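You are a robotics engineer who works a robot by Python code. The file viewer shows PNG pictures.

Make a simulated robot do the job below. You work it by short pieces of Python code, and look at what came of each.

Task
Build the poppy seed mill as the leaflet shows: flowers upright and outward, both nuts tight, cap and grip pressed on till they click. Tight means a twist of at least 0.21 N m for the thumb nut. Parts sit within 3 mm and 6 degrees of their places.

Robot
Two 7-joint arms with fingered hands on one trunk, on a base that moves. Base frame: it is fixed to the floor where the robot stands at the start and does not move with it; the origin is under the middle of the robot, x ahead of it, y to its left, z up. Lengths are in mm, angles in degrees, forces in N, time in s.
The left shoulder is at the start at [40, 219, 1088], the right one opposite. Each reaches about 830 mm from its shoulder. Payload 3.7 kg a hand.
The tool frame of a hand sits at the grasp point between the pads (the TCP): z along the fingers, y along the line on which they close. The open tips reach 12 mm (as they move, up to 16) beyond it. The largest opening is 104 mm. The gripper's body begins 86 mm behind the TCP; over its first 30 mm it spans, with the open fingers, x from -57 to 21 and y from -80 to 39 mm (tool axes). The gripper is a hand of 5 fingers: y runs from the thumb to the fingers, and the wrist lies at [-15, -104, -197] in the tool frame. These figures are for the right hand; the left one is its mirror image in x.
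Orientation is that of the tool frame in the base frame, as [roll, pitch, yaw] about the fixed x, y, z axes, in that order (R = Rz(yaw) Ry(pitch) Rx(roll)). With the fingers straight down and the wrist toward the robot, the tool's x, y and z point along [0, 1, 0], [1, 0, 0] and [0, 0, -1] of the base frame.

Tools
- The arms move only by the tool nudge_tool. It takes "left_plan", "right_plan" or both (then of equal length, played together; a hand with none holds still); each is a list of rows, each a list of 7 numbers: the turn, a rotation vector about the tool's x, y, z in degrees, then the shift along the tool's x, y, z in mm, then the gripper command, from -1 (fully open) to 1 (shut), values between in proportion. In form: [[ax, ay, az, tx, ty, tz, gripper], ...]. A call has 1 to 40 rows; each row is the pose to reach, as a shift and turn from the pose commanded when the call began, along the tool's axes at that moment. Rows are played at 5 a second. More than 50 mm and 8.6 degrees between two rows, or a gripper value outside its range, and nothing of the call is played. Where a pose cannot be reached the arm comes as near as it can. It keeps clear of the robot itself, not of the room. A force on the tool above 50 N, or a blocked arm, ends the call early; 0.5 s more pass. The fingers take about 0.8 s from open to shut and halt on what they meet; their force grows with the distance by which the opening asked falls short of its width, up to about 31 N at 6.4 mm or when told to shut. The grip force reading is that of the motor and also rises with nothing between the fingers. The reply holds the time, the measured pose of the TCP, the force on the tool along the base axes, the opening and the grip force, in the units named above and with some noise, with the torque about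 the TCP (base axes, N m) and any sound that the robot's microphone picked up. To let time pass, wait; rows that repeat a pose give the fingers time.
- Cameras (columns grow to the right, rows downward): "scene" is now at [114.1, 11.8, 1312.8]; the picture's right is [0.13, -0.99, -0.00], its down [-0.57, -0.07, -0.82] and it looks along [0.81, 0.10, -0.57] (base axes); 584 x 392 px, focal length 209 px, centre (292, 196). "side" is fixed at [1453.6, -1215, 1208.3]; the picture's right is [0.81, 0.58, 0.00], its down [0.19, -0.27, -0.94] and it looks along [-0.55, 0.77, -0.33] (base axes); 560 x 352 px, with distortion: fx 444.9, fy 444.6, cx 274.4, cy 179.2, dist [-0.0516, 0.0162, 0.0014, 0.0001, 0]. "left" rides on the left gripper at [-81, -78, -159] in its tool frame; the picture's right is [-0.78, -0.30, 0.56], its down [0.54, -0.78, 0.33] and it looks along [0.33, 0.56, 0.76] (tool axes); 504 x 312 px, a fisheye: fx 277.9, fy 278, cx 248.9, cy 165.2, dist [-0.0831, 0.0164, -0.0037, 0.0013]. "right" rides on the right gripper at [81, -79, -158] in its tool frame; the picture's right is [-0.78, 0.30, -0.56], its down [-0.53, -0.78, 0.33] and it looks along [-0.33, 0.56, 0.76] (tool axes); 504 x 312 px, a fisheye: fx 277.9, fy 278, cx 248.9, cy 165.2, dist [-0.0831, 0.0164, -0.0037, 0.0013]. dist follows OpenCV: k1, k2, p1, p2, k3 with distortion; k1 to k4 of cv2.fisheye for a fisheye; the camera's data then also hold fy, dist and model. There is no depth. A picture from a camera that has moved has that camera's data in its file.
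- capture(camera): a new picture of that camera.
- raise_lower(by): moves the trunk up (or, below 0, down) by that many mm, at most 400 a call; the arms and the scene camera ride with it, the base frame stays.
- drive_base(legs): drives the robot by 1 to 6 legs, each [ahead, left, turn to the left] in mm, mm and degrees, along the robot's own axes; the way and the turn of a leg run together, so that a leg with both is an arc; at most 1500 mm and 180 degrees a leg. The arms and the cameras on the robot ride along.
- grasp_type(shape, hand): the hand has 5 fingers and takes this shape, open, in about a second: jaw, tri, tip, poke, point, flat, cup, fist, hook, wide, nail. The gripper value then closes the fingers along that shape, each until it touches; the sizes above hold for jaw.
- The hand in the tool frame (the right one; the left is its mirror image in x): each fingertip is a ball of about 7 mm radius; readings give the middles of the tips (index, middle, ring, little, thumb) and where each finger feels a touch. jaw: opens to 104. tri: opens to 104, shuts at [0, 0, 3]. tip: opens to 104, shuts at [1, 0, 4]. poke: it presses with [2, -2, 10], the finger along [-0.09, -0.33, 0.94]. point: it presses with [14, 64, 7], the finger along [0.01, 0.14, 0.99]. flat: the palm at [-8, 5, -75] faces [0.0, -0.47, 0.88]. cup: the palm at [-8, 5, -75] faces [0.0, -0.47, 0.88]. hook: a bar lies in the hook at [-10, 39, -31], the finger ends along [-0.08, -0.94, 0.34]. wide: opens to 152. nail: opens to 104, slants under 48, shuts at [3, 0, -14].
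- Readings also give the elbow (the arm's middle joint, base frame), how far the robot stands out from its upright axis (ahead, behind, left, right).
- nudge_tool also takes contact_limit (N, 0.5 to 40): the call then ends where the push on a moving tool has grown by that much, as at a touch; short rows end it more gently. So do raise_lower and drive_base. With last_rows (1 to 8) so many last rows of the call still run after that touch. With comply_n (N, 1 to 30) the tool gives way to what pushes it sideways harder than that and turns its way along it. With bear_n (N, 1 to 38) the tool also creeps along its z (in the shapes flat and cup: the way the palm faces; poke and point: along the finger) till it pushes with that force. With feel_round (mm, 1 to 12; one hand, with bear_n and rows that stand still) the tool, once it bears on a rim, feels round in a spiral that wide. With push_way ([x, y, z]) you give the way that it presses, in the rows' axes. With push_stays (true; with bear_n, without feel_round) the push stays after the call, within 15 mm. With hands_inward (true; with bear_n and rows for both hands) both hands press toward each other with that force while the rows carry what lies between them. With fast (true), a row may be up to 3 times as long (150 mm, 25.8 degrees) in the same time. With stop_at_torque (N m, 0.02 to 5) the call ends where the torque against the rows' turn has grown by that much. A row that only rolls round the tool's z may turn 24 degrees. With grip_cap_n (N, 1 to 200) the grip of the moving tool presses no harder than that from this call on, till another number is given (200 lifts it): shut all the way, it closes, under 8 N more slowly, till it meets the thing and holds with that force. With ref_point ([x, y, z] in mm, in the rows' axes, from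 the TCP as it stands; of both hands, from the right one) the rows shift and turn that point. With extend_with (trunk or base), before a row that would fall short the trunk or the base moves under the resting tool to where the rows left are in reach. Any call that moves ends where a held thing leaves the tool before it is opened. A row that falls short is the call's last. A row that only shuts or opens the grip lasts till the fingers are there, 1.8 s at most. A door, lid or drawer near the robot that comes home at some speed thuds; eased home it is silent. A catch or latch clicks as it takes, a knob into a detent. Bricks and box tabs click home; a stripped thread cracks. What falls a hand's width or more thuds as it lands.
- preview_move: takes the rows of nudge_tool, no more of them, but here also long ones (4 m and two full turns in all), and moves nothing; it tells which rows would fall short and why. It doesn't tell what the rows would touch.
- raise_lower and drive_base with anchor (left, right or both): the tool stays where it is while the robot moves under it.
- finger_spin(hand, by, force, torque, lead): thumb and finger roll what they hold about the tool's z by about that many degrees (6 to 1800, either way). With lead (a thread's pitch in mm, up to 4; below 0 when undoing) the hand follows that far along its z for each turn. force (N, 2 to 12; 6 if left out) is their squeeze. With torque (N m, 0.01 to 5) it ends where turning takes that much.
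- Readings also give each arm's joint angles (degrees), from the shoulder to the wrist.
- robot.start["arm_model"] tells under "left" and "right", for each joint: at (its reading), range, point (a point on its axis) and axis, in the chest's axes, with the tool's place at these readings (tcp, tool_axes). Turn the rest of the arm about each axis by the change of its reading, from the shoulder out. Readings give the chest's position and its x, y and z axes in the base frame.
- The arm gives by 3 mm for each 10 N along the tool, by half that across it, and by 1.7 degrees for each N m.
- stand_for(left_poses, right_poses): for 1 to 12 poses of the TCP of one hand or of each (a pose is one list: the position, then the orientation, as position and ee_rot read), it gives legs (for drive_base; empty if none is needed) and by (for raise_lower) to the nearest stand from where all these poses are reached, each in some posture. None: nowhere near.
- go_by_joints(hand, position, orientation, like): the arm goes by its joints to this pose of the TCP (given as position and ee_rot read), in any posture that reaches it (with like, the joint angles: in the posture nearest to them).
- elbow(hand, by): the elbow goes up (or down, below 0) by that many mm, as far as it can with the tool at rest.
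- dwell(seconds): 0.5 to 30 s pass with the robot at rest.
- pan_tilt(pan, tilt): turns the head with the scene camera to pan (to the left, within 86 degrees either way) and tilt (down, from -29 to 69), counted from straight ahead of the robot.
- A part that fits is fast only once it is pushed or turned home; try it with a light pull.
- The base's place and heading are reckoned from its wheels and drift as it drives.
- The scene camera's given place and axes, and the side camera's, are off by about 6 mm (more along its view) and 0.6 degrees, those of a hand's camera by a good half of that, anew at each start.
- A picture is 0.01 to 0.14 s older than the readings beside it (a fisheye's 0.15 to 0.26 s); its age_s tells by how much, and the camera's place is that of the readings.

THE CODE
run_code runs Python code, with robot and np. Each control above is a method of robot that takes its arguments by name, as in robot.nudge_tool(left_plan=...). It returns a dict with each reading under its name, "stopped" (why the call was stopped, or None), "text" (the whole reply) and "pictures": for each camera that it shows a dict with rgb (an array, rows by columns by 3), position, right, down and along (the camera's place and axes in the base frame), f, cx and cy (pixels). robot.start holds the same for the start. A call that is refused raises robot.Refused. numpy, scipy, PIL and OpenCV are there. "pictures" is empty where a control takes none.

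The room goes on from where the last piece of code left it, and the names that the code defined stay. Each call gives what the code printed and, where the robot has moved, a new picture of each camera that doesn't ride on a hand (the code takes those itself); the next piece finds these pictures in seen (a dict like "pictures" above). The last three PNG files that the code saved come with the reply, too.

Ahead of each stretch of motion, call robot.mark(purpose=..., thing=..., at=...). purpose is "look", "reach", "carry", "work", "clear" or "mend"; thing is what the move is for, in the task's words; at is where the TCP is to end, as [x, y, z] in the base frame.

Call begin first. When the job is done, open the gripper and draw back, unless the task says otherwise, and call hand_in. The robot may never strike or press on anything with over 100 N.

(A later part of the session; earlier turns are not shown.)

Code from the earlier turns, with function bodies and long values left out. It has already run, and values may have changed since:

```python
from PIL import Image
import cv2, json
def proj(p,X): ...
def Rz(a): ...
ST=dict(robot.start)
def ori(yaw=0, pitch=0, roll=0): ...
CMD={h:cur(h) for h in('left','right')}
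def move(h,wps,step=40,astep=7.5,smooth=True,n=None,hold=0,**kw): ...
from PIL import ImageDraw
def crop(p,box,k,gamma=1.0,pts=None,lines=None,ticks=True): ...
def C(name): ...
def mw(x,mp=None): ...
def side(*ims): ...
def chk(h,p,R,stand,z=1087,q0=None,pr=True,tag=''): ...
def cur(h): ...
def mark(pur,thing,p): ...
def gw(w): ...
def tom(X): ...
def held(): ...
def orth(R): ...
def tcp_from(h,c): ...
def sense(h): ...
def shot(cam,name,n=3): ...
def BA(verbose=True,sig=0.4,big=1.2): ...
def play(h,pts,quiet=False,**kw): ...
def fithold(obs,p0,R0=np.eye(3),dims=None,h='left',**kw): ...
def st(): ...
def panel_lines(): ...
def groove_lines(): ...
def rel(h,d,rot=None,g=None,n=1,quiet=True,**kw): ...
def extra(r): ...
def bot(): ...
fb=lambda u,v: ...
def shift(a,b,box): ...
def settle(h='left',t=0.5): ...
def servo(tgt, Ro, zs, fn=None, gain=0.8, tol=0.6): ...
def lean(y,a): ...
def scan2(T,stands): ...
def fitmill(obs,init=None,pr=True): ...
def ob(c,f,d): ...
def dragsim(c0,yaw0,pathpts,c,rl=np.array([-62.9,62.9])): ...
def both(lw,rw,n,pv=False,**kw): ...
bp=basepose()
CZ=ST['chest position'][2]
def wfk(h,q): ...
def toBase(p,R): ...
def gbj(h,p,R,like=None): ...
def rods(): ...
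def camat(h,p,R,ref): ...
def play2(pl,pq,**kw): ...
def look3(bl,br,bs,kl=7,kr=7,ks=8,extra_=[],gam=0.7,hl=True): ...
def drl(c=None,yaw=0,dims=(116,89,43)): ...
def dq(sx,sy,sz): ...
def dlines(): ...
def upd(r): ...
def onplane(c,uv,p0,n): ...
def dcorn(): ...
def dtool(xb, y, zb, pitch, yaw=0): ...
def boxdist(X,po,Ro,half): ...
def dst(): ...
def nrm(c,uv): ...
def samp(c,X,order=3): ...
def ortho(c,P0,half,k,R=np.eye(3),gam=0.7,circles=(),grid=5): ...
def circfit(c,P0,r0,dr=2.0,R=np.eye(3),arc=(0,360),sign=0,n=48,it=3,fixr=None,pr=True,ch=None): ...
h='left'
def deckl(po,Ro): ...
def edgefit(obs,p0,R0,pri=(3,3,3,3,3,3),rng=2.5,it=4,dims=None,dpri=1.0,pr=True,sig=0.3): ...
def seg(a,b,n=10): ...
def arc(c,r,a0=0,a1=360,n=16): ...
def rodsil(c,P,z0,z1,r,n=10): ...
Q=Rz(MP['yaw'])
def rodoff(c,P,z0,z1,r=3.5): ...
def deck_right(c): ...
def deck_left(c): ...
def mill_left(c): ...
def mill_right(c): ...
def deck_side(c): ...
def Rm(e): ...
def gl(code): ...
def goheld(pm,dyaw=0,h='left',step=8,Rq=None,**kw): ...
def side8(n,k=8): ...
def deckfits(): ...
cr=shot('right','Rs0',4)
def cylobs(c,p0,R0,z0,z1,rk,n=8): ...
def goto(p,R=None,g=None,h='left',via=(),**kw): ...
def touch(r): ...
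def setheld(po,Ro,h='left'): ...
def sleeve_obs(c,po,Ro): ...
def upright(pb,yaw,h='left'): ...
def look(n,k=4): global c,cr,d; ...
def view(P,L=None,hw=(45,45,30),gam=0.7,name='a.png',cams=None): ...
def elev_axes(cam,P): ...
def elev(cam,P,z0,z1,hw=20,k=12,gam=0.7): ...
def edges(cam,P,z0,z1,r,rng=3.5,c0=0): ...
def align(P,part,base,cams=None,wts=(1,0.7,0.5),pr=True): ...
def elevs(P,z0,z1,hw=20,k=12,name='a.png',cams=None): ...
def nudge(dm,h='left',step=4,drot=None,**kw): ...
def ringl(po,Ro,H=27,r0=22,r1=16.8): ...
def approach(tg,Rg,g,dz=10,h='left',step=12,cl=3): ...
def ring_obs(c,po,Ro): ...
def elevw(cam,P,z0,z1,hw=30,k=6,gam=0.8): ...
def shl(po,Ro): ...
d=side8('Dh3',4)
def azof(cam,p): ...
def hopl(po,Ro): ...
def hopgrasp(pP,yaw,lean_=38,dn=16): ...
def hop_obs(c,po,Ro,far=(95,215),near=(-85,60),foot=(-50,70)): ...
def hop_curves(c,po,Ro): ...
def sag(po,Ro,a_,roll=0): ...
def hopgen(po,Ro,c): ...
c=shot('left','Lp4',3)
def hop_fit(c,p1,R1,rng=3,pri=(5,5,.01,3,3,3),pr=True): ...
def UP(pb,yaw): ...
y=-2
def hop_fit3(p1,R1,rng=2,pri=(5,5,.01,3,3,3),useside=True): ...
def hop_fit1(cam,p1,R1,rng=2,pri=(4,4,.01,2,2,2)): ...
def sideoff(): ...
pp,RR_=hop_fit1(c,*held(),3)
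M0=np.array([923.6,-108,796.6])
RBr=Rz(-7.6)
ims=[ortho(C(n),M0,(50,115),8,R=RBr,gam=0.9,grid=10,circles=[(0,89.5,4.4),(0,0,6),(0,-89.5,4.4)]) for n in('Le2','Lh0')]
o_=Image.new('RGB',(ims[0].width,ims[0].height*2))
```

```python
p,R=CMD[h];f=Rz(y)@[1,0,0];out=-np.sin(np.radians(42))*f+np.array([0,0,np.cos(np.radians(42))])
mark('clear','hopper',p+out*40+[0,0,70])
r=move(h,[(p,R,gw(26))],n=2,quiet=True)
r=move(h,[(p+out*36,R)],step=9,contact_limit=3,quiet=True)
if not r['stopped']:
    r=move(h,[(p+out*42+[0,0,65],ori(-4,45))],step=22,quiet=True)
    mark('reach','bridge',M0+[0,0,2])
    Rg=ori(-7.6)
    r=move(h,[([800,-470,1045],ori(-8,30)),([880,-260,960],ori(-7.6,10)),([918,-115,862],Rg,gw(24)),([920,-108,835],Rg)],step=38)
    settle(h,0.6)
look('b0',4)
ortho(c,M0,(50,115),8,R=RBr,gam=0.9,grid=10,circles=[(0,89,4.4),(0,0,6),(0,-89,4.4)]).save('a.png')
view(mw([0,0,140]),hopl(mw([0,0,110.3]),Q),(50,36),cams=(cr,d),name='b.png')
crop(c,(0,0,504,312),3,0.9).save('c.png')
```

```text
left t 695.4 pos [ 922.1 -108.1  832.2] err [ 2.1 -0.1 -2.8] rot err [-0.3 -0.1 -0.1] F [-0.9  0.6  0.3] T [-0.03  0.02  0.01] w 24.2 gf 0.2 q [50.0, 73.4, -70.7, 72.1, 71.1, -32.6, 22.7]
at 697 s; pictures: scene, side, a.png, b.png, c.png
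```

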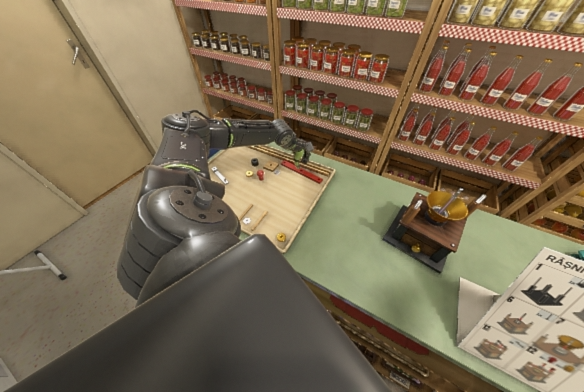

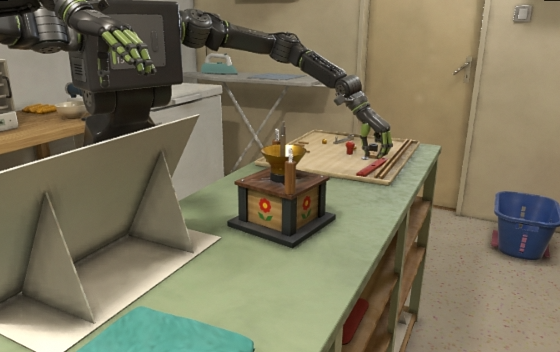

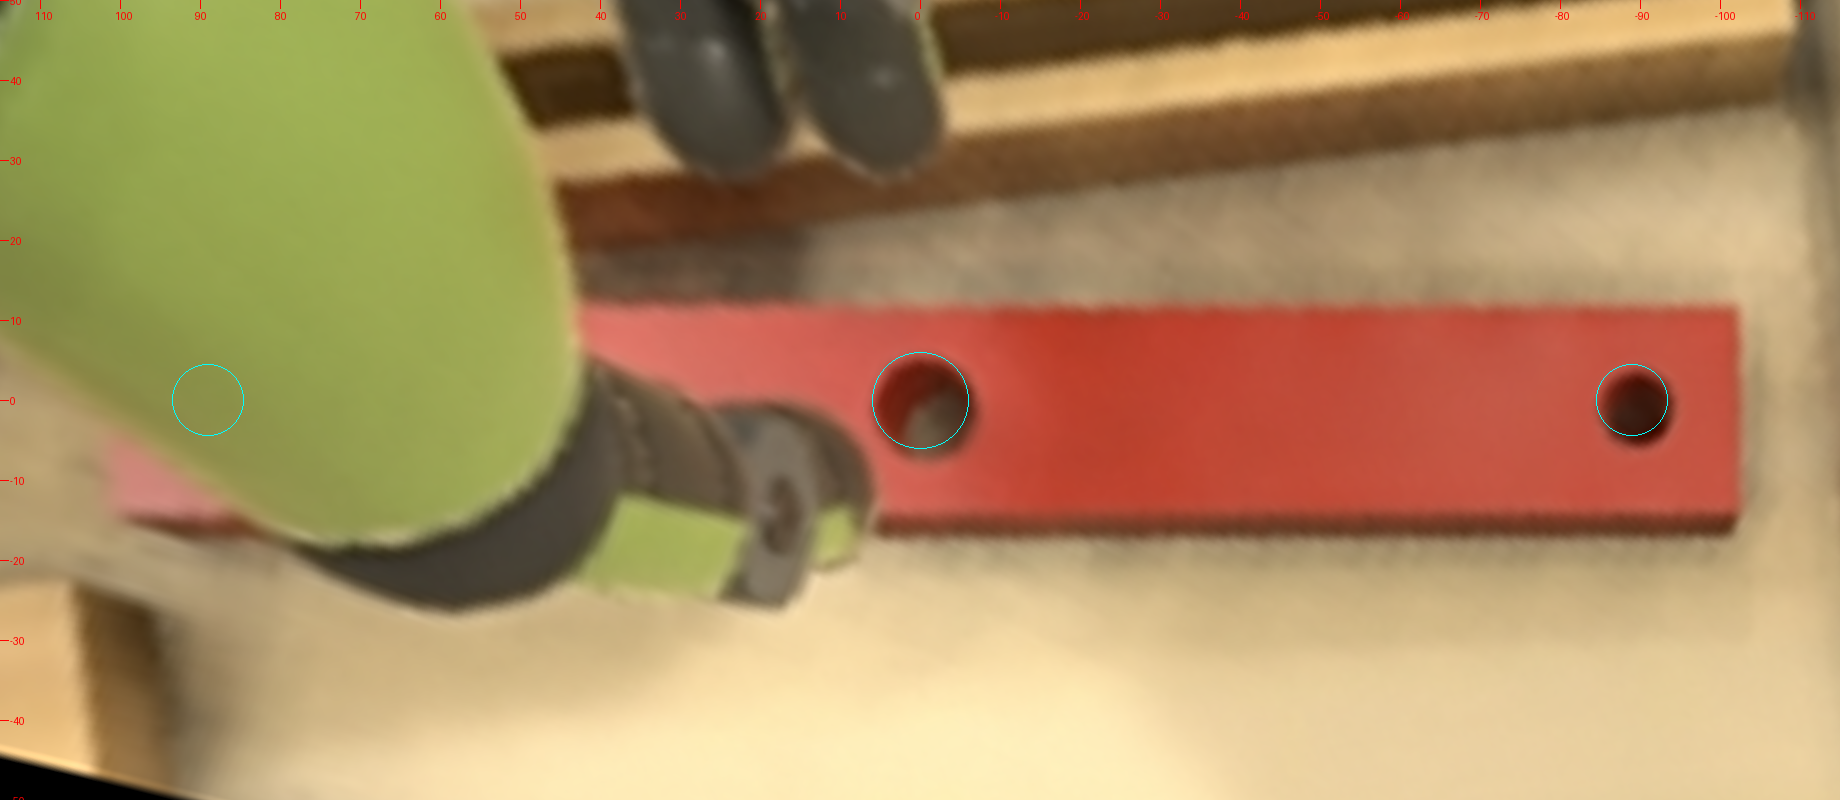

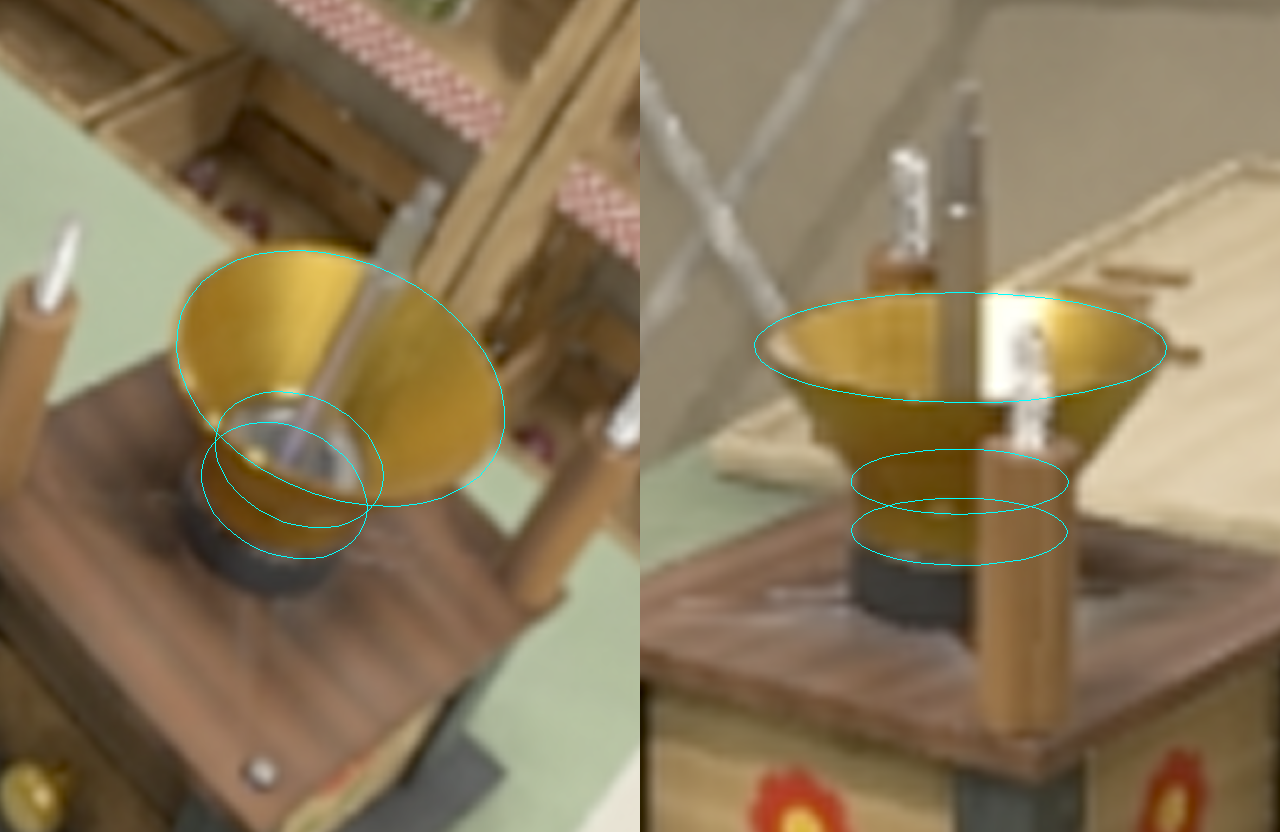

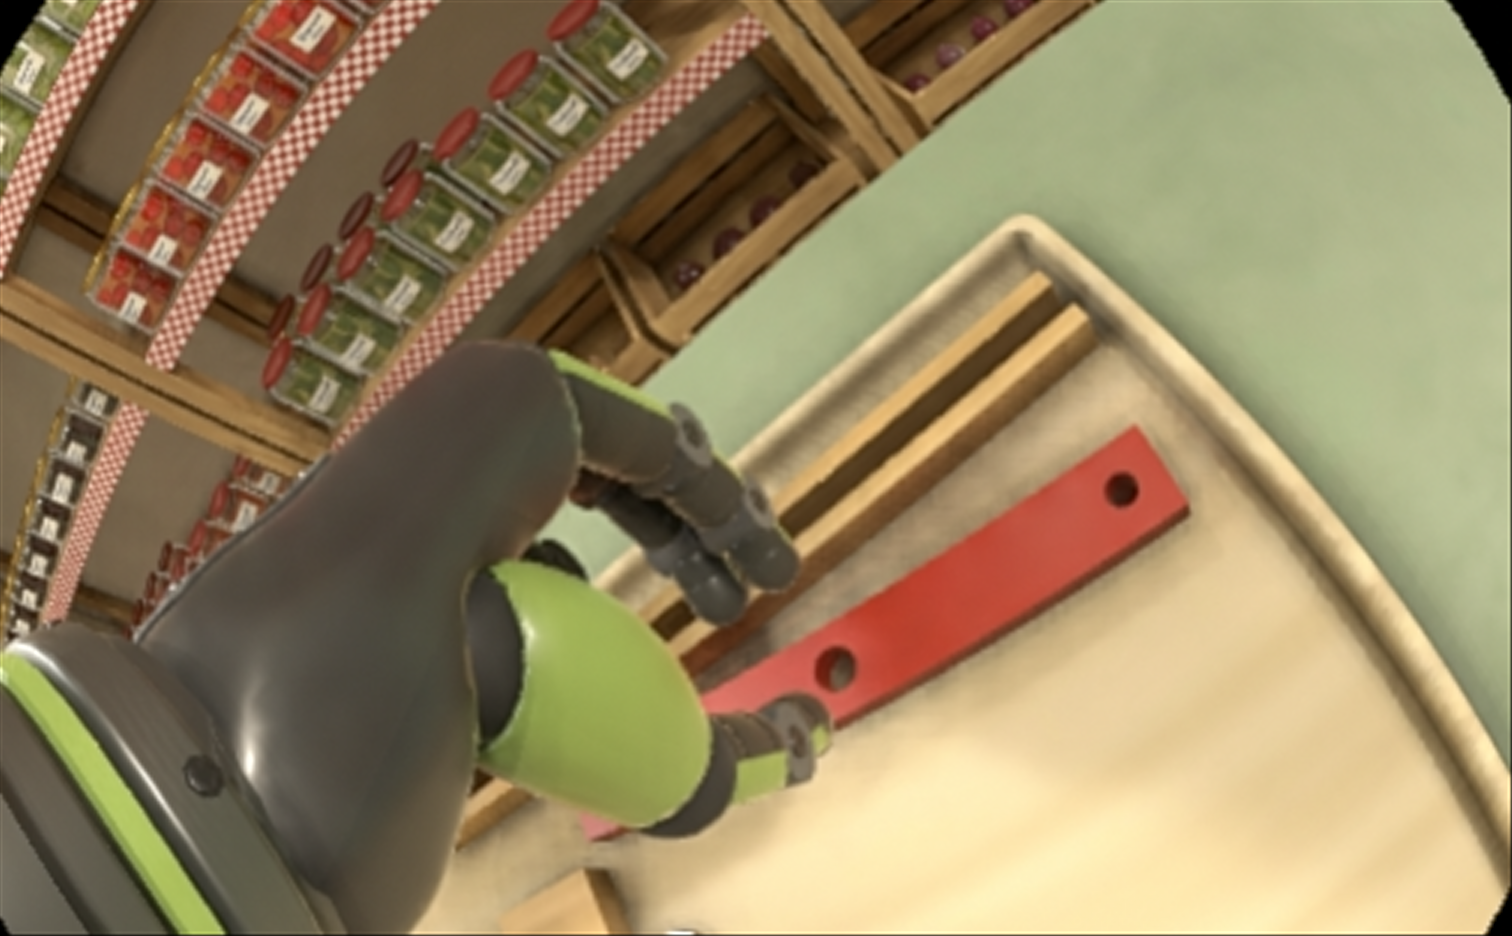

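```python
Mb=M0+RBr@[-1.2,-0.6,-0.3]
Rg=ori(-7.6)
tg=Mb+RBr@[-10.5,-2,0]+[0,0,11]
r=goto(tg+[0,0,4],Rg,step=8,contact_limit=2,quiet=True);print(RBr.T@(cur(h)[0]-tg))
mark('work','bridge',tg+RBr@[-8,0,0])
p,R=CMD[h]
r=move(h,[(p+[0,0,-7],R)],step=1.5,contact_limit=2);touch(r);print(RBr.T@(cur(h)[0]-tg))
p,R=CMD[h]
r=move(h,[(p+RBr@[-8.5,0,0],R)],n=6,bear_n=2.5);touch(r);print(RBr.T@(cur(h)[0]-tg))
c=shot('left','Lb1',3)
ortho(c,M0,(50,115),8,R=RBr,gam=0.9,grid=10,circles=[(0,89,4.4),(0,0,6),(0,-89,4.4)]).save('a.png')
```

```text
[1.47250197 0.03943326 4.65344889]
left t 702.5 pos [ 913.2 -110.4  806.8] err [0. 0. 0.] rot err [0. 0. 0.] F [ 0.2 -0.4  1.2] T [ 0.04 -0.05  0.02] w 24.0 gf 0.0 q [47.0, 72.3, -71.4, 71.4, 68.8, -29.1, 25.4]
  | stopped in row 5 (left hand): the force on the tool changed by as much as was asked; the commanded pose now lies on the row's line, as far along as the tool got
['left_touch: [[-8.3, 20.6, 12.2], [13.6, 16.5, 12.8], -, -, -]'] [[-9.5, 19.9, 4.4], [8.6, 19.0, 3.9], [-0.1, -19.3, 3.0]]
[ 1.69734801 -1.20202235 -0.48282348]
left t 704.1 pos [ 904.8 -107.7  805.8] err [0. 0. 0.] rot err [0. 0. 0.] F [ 0.7 -0.1  1.9] T [ 0.   -0.05  0.01] w 24.2 gf 0.0 q [46.1, 73.8, -71.5, 74.0, 66.5, -29.0, 28.3]
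['left_touch: [[-11.1, 19.5, 12.4], -, -, -, -]'] [[-9.1, 19.2, 3.9], [8.0, 19.5, 3.4], [-0.1, -19.3, 3.0]]
[-7.016876    0.4280152  -1.54989552]
at 705 s; pictures: scene, side, a.png
```

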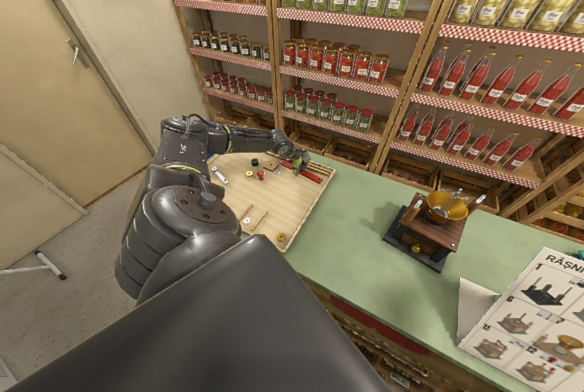

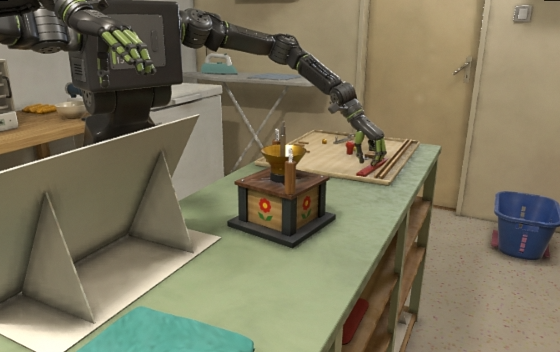

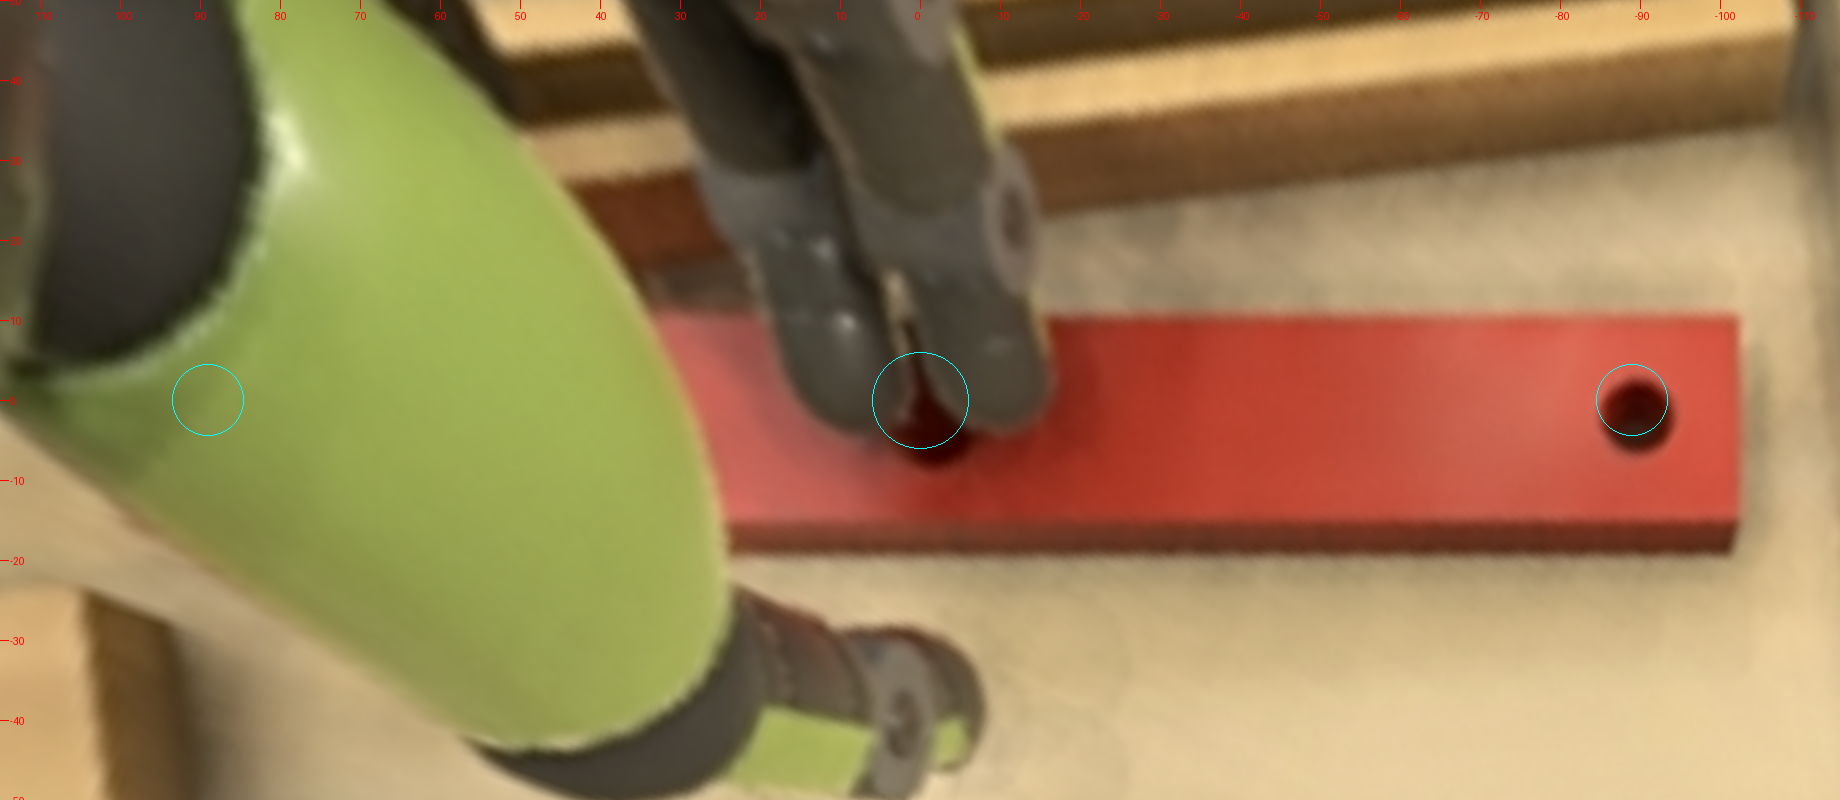

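```python
def toolview(c,x,ys=(-50,60),zs=(-60,20),k=12,h='left'):
    p,R=cur(h);Y,Z=np.meshgrid(np.arange(ys[0],ys[1],1/k),np.arange(zs[0],zs[1],1/k))
    uv=proj(c,p+np.stack([x+0*Y,Y,Z],-1).reshape(-1,3)@R.T).reshape(*Y.shape,2).astype(np.float32)
    a_=cv2.remap(np.asarray(c['rgb']).astype(np.float32),uv[...,0],uv[...,1],cv2.INTER_CUBIC)
    im=Image.fromarray((np.clip(a_/255,0,1)**0.6*255).astype(np.uint8));dr=ImageDraw.Draw(im)
    for t in range(ys[0],ys[1],5): dr.line([((t-ys[0])*k,0),((t-ys[0])*k,8)],fill='red');dr.text(((t-ys[0])*k,10),str(t),fill='red')
    for t in range(zs[0],zs[1],5): dr.line([(0,(t-zs[0])*k),(8,(t-zs[0])*k)],fill='red');dr.text((10,(t-zs[0])*k),str(t),fill='red')
    return im
side(toolview(c,-9,(0,70),(-60,25)),toolview(c,-16,(0,70),(-60,25))).save('a.png')
d=side8('Db1',8);u,v=proj(d,cur(h)[0]);crop(d,(u-25,v-25,u+25,v+15),24,0.7).save('b.png')
```

```text
at 707 s; pictures: a.png, b.png
```

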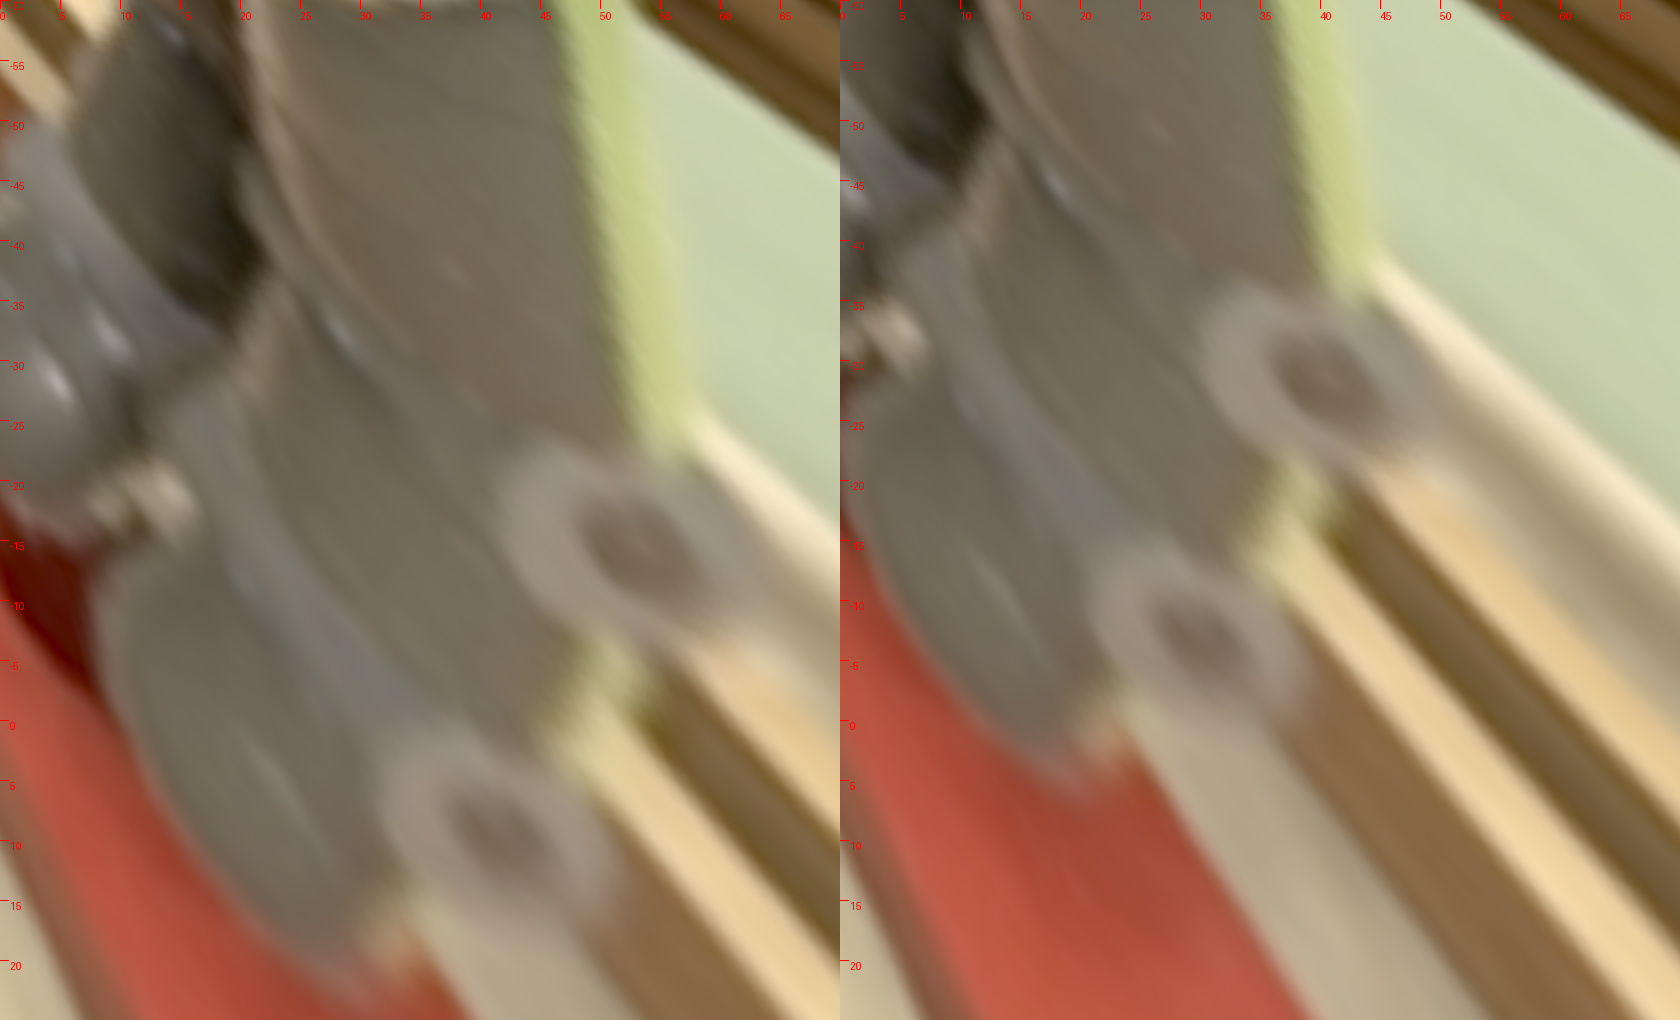

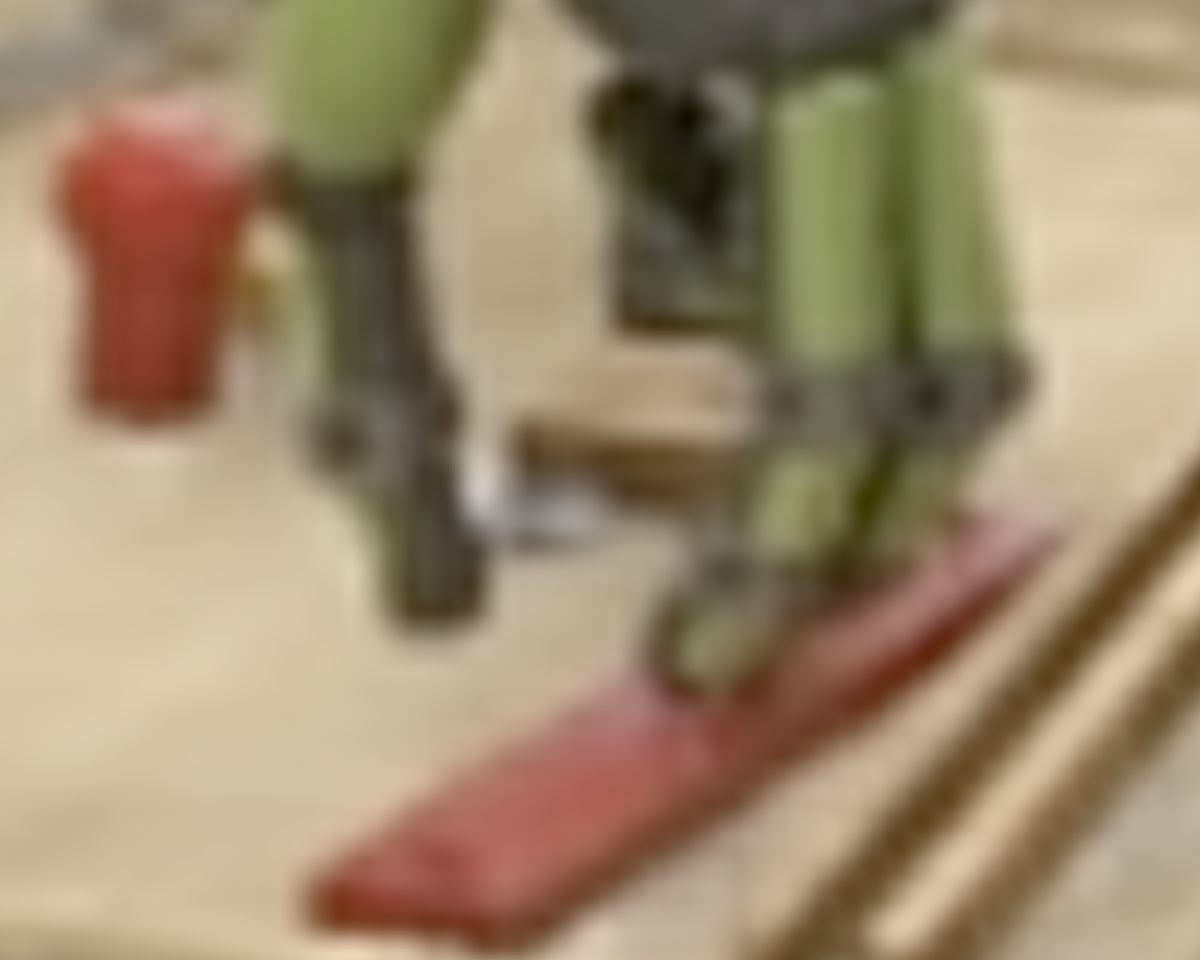

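```python
def toolview2(c,x,ys=(10,80),zs=(-60,25),k=9):
    # tool pose from the camera pose (fixed mount)
    p0,R0=cur('left');c0=C('Lb1');Rc0=np.c_[c0['right'],c0['down'],c0['along']];Rc1=np.c_[c['right'],c['down'],c['along']]
    R=Rc1@Rc0.T@R0;p=c['position']+Rc1@Rc0.T@(p0-c0['position'])
    Y,Z=np.meshgrid(np.arange(ys[0],ys[1],1/k),np.arange(zs[0],zs[1],1/k))
    uv=proj(c,p+np.stack([x+0*Y,Y,Z],-1).reshape(-1,3)@R.T).reshape(*Y.shape,2).astype(np.float32)
    a_=cv2.remap(np.asarray(c['rgb']).astype(np.float32),uv[...,0],uv[...,1],cv2.INTER_CUBIC)
    im=Image.fromarray((np.clip(a_/255,0,1)**0.6*255).astype(np.uint8));dr=ImageDraw.Draw(im)
    for t in range(ys[0],ys[1],5): dr.line([((t-ys[0])*k,0),((t-ys[0])*k,8)],fill='red');dr.text(((t-ys[0])*k,10),str(t),fill='red')
    for t in range(zs[0],zs[1],5): dr.line([(0,(t-zs[0])*k),(8,(t-zs[0])*k)],fill='red');dr.text((10,(t-zs[0])*k),str(t),fill='red')
    return im
side(*[toolview2(C(n),-17) for n in('Ls7','Le1','L3')]).save('a.png')
```

```text
at 707 s; pictures: a.png
```

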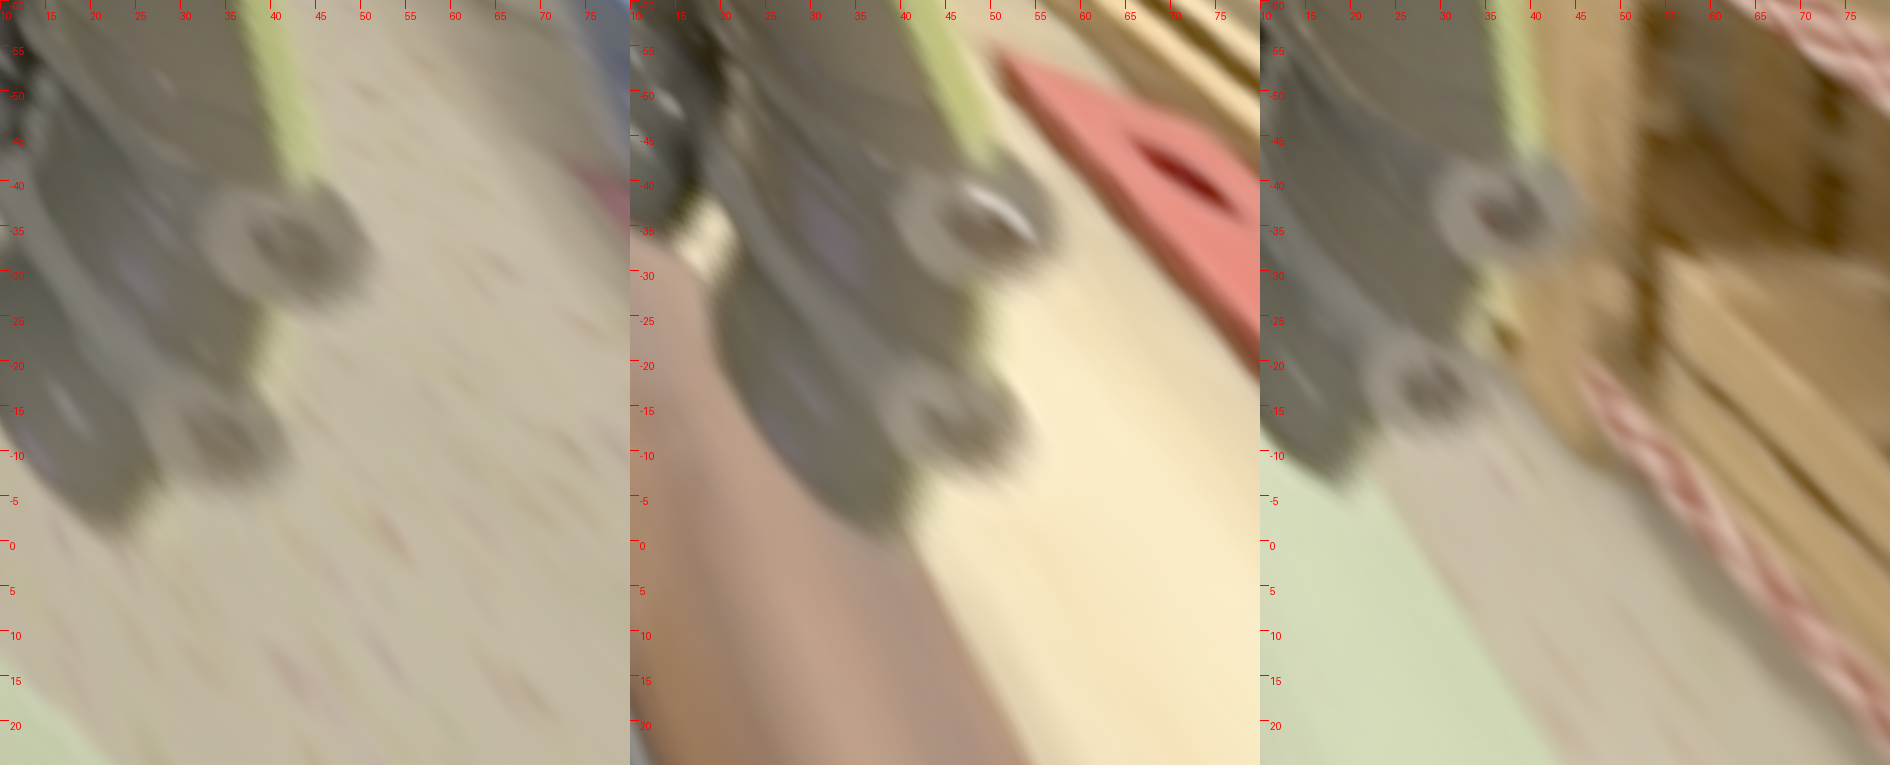

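```python
mark('mend','bridge',M0+RBr@[-46,-12,4.5])
p,R=cur(h);print(RBr.T@(p-M0))
T=lambda x,y_,z:np.array([*(M0+RBr@[x,y_,0])[:2],z])
r=goto(T(-36.3,-12,810.5),Rg,gw(96),via=[(T(-21,-3,811),Rg,gw(26)),(T(-33,-10,811.5),Rg,gw(70))],step=5,contact_limit=3);touch(r)
c=shot('left','Lb2',1);c=shot('left','Lb2',3);p,R=cur(h);print(RBr.T@(p-M0))
TP=[p+R@np.array(t) for t in np.array(ST['left_fingertips'])[:2]];print([RBr.T@(t-M0) for t in TP])
ortho(c,M0,(50,115),8,R=RBr,gam=0.9,grid=10,circles=[(0,0,6),(0,-89,4.4)]+[(*(RBr.T@(t-M0))[:2],7) for t in TP]).save('a.png')
```

```text
[-18.78333383  -2.44454299   9.18403001]
left t 708.6 pos [ 886.1 -116.4  810.5] err [-0.1 -1.6  0. ] rot err [ 0.   0.1 -0.1] F [-0.1 -0.2  2. ] T [-0.02 -0.01  0.  ] w 92.8 gf 0.0 q [44.4, 76.6, -71.2, 80.5, 60.5, -29.6, 36.1]
[] [[-9.1, 53.7, 3.5], [8.0, 53.5, 3.8], [-0.3, -55.9, 2.0]]
[-35.97192251 -13.3513752   13.98758294]
[array([ 17.70419718, -22.55252966,  10.38717582]), array([17.53628795, -5.45207142, 10.09368862])]
at 709 s; pictures: scene, side, a.png
```

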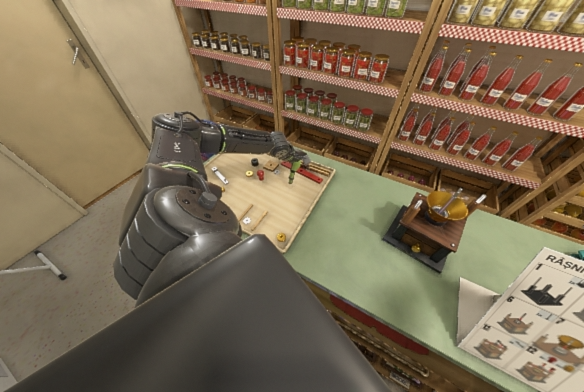

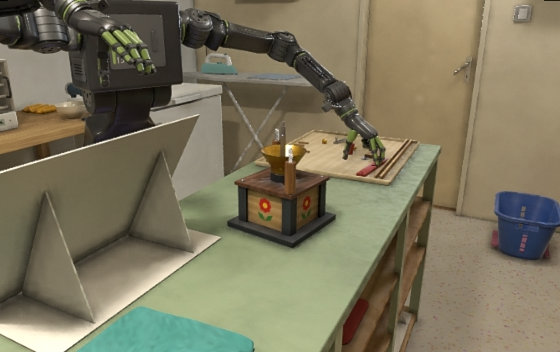

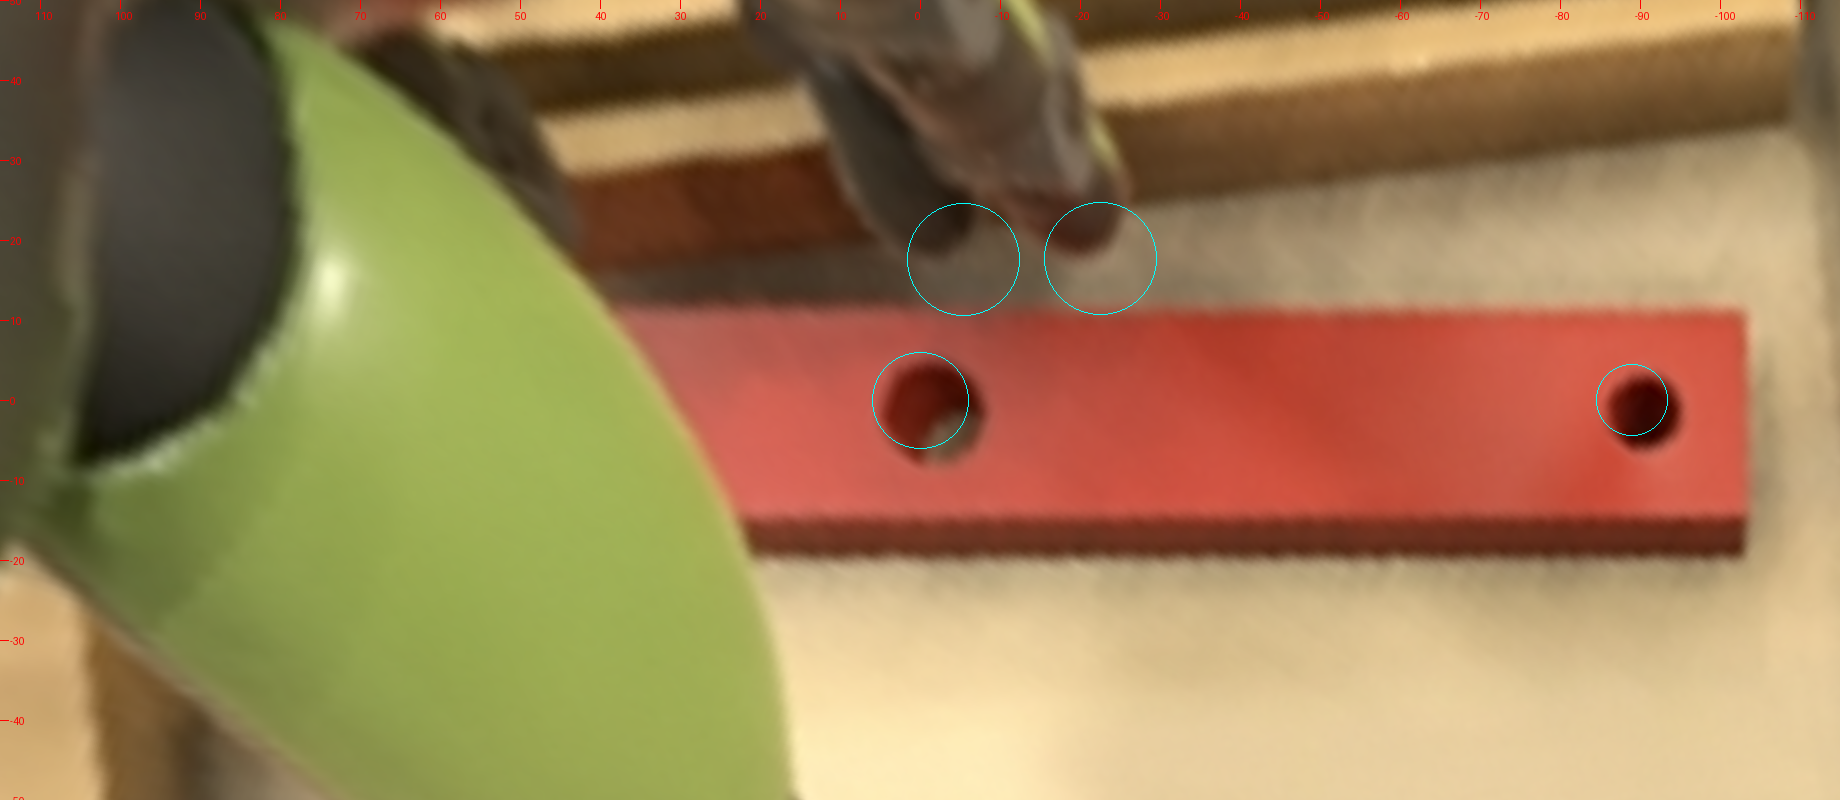

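```python
p,R=CMD[h]
r=move(h,[(p+RBr@[1.7,1.0,-2],R),(p+RBr@[1.7,1.0,-9.3],R)],step=2.5,contact_limit=2.5);touch(r);p,R=cur(h);print(RBr.T@(p-M0))
if p[2]<803.5:
    p,R=CMD[h]
    r=move(h,[(p+RBr@[-10.5,0,0],R)],step=2.5,contact_limit=6);touch(r);p,R=cur(h);print(RBr.T@(p-M0))
c=shot('left','Lb3',1);c=shot('left','Lb3',3)
TP=[p+R@np.array(t) for t in np.array(ST['left_fingertips'])[:2]]
ortho(c,M0,(50,115),8,R=RBr,gam=0.9,grid=10,circles=[(0,0,6),(0,-89,4.4)]+[(*(RBr.T@(t-M0))[:2],7) for t in TP]).save('a.png')
```

```text
left t 712.4 pos [ 888.2 -114.4  802.2] err [ 0.2 -0.4  1. ] rot err [-0.1  0.1 -0.2] F [-0.3 -0.6 -0.2] T [ 0.02 -0.02 -0.02] w 94.2 gf 0.2 q [43.8, 75.6, -71.5, 78.8, 60.6, -28.4, 35.7]
[] [[-9.2, 55.2, 3.8], [8.0, 53.5, 3.8], [-0.3, -55.9, 2.0]]
[-34.25938688 -11.04930578   5.5679788 ]
left t 714.1 pos [ 876.4 -111.8  800.8] err [-1.1  0.9 -0.3] rot err [ 0.2 -0.  -0.1] F [ 1.1 -0.1  0.4] T [-0.   -0.02 -0.02] w 94.3 gf 0.1 q [42.4, 77.3, -71.4, 81.5, 58.1, -27.8, 38.9]
['left_touch: [-, [7.8, 48.9, 6.0], -, -, -]'] [[-9.2, 55.2, 3.8], [8.0, 55.9, 4.2], [-0.3, -55.9, 2.0]]
[-46.24487652 -10.02611765   4.24802363]
at 715 s; pictures: scene, side, a.png
```

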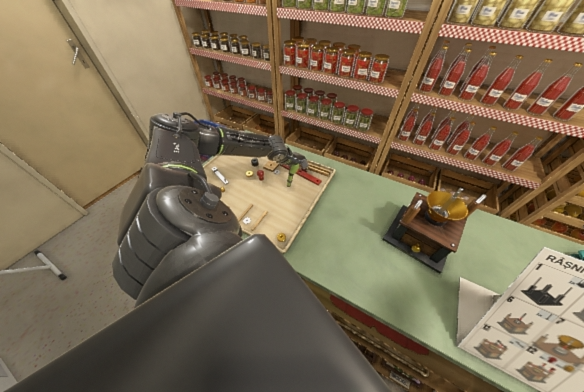

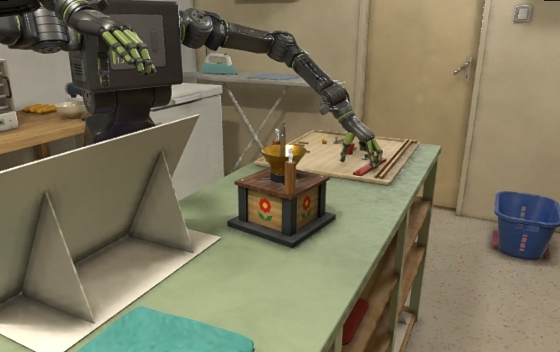

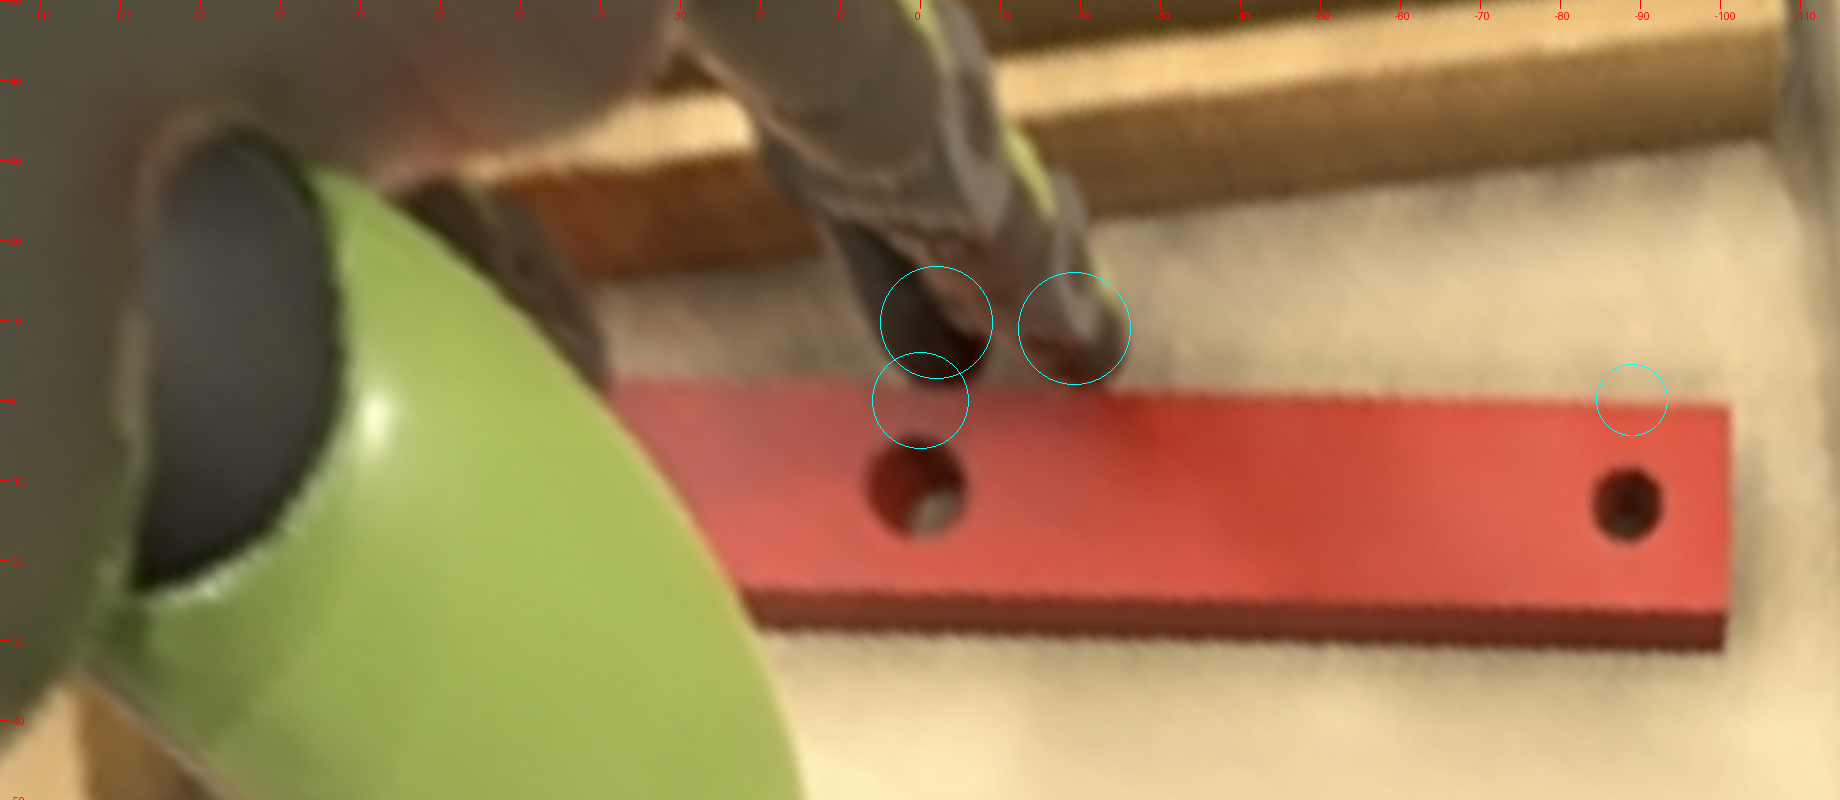

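```python
Mb=M0+RBr@[-11.0,0.4,-0.3];RB2=Rz(-8.96);Rg=ori(-8.96)
mark('reach','bridge',Mb+[0,0,2])
tg=np.array([*(Mb+RB2@[-1.0,0,0])[:2],801.5])
r=goto(tg,Rg,gw(31),n=9,contact_limit=3);touch(r);print(RB2.T@(cur(h)[0]-Mb))
c=shot('left','Lb4',1);c=shot('left','Lb4',2);p,R=cur(h)
TP=[p+R@np.array(t) for t in np.array(ST['left_fingertips'])[[0,1,4]]]
ortho(c,Mb,(50,115),8,R=RB2,gam=0.9,grid=10,circles=[(0,0,6),(0,-89,4.4)]+[(*(RB2.T@(t-Mb))[:2],7) for t in TP]).save('a.png')
```

```text
left t 717.1 pos [ 912.4 -106.3  803. ] err [-0.5  0.4  1.3] rot err [-0.3 -0.1 -0.3] F [-0.7 -0.4  0.4] T [ 0.01 -0.02 -0.02] w 33.0 gf 0.1 q [46.0, 71.9, -70.7, 70.1, 72.2, -28.2, 20.7]
['left_touch: [-, [9.3, 40.3, 0.7], -, -, -]'] [[-9.9, 22.7, 3.0], [9.0, 22.0, 3.4], [0.3, -22.7, 2.5]]
[-0.3633164  -0.24218175  6.68972606]
at 718 s; pictures: scene, side, a.png
```

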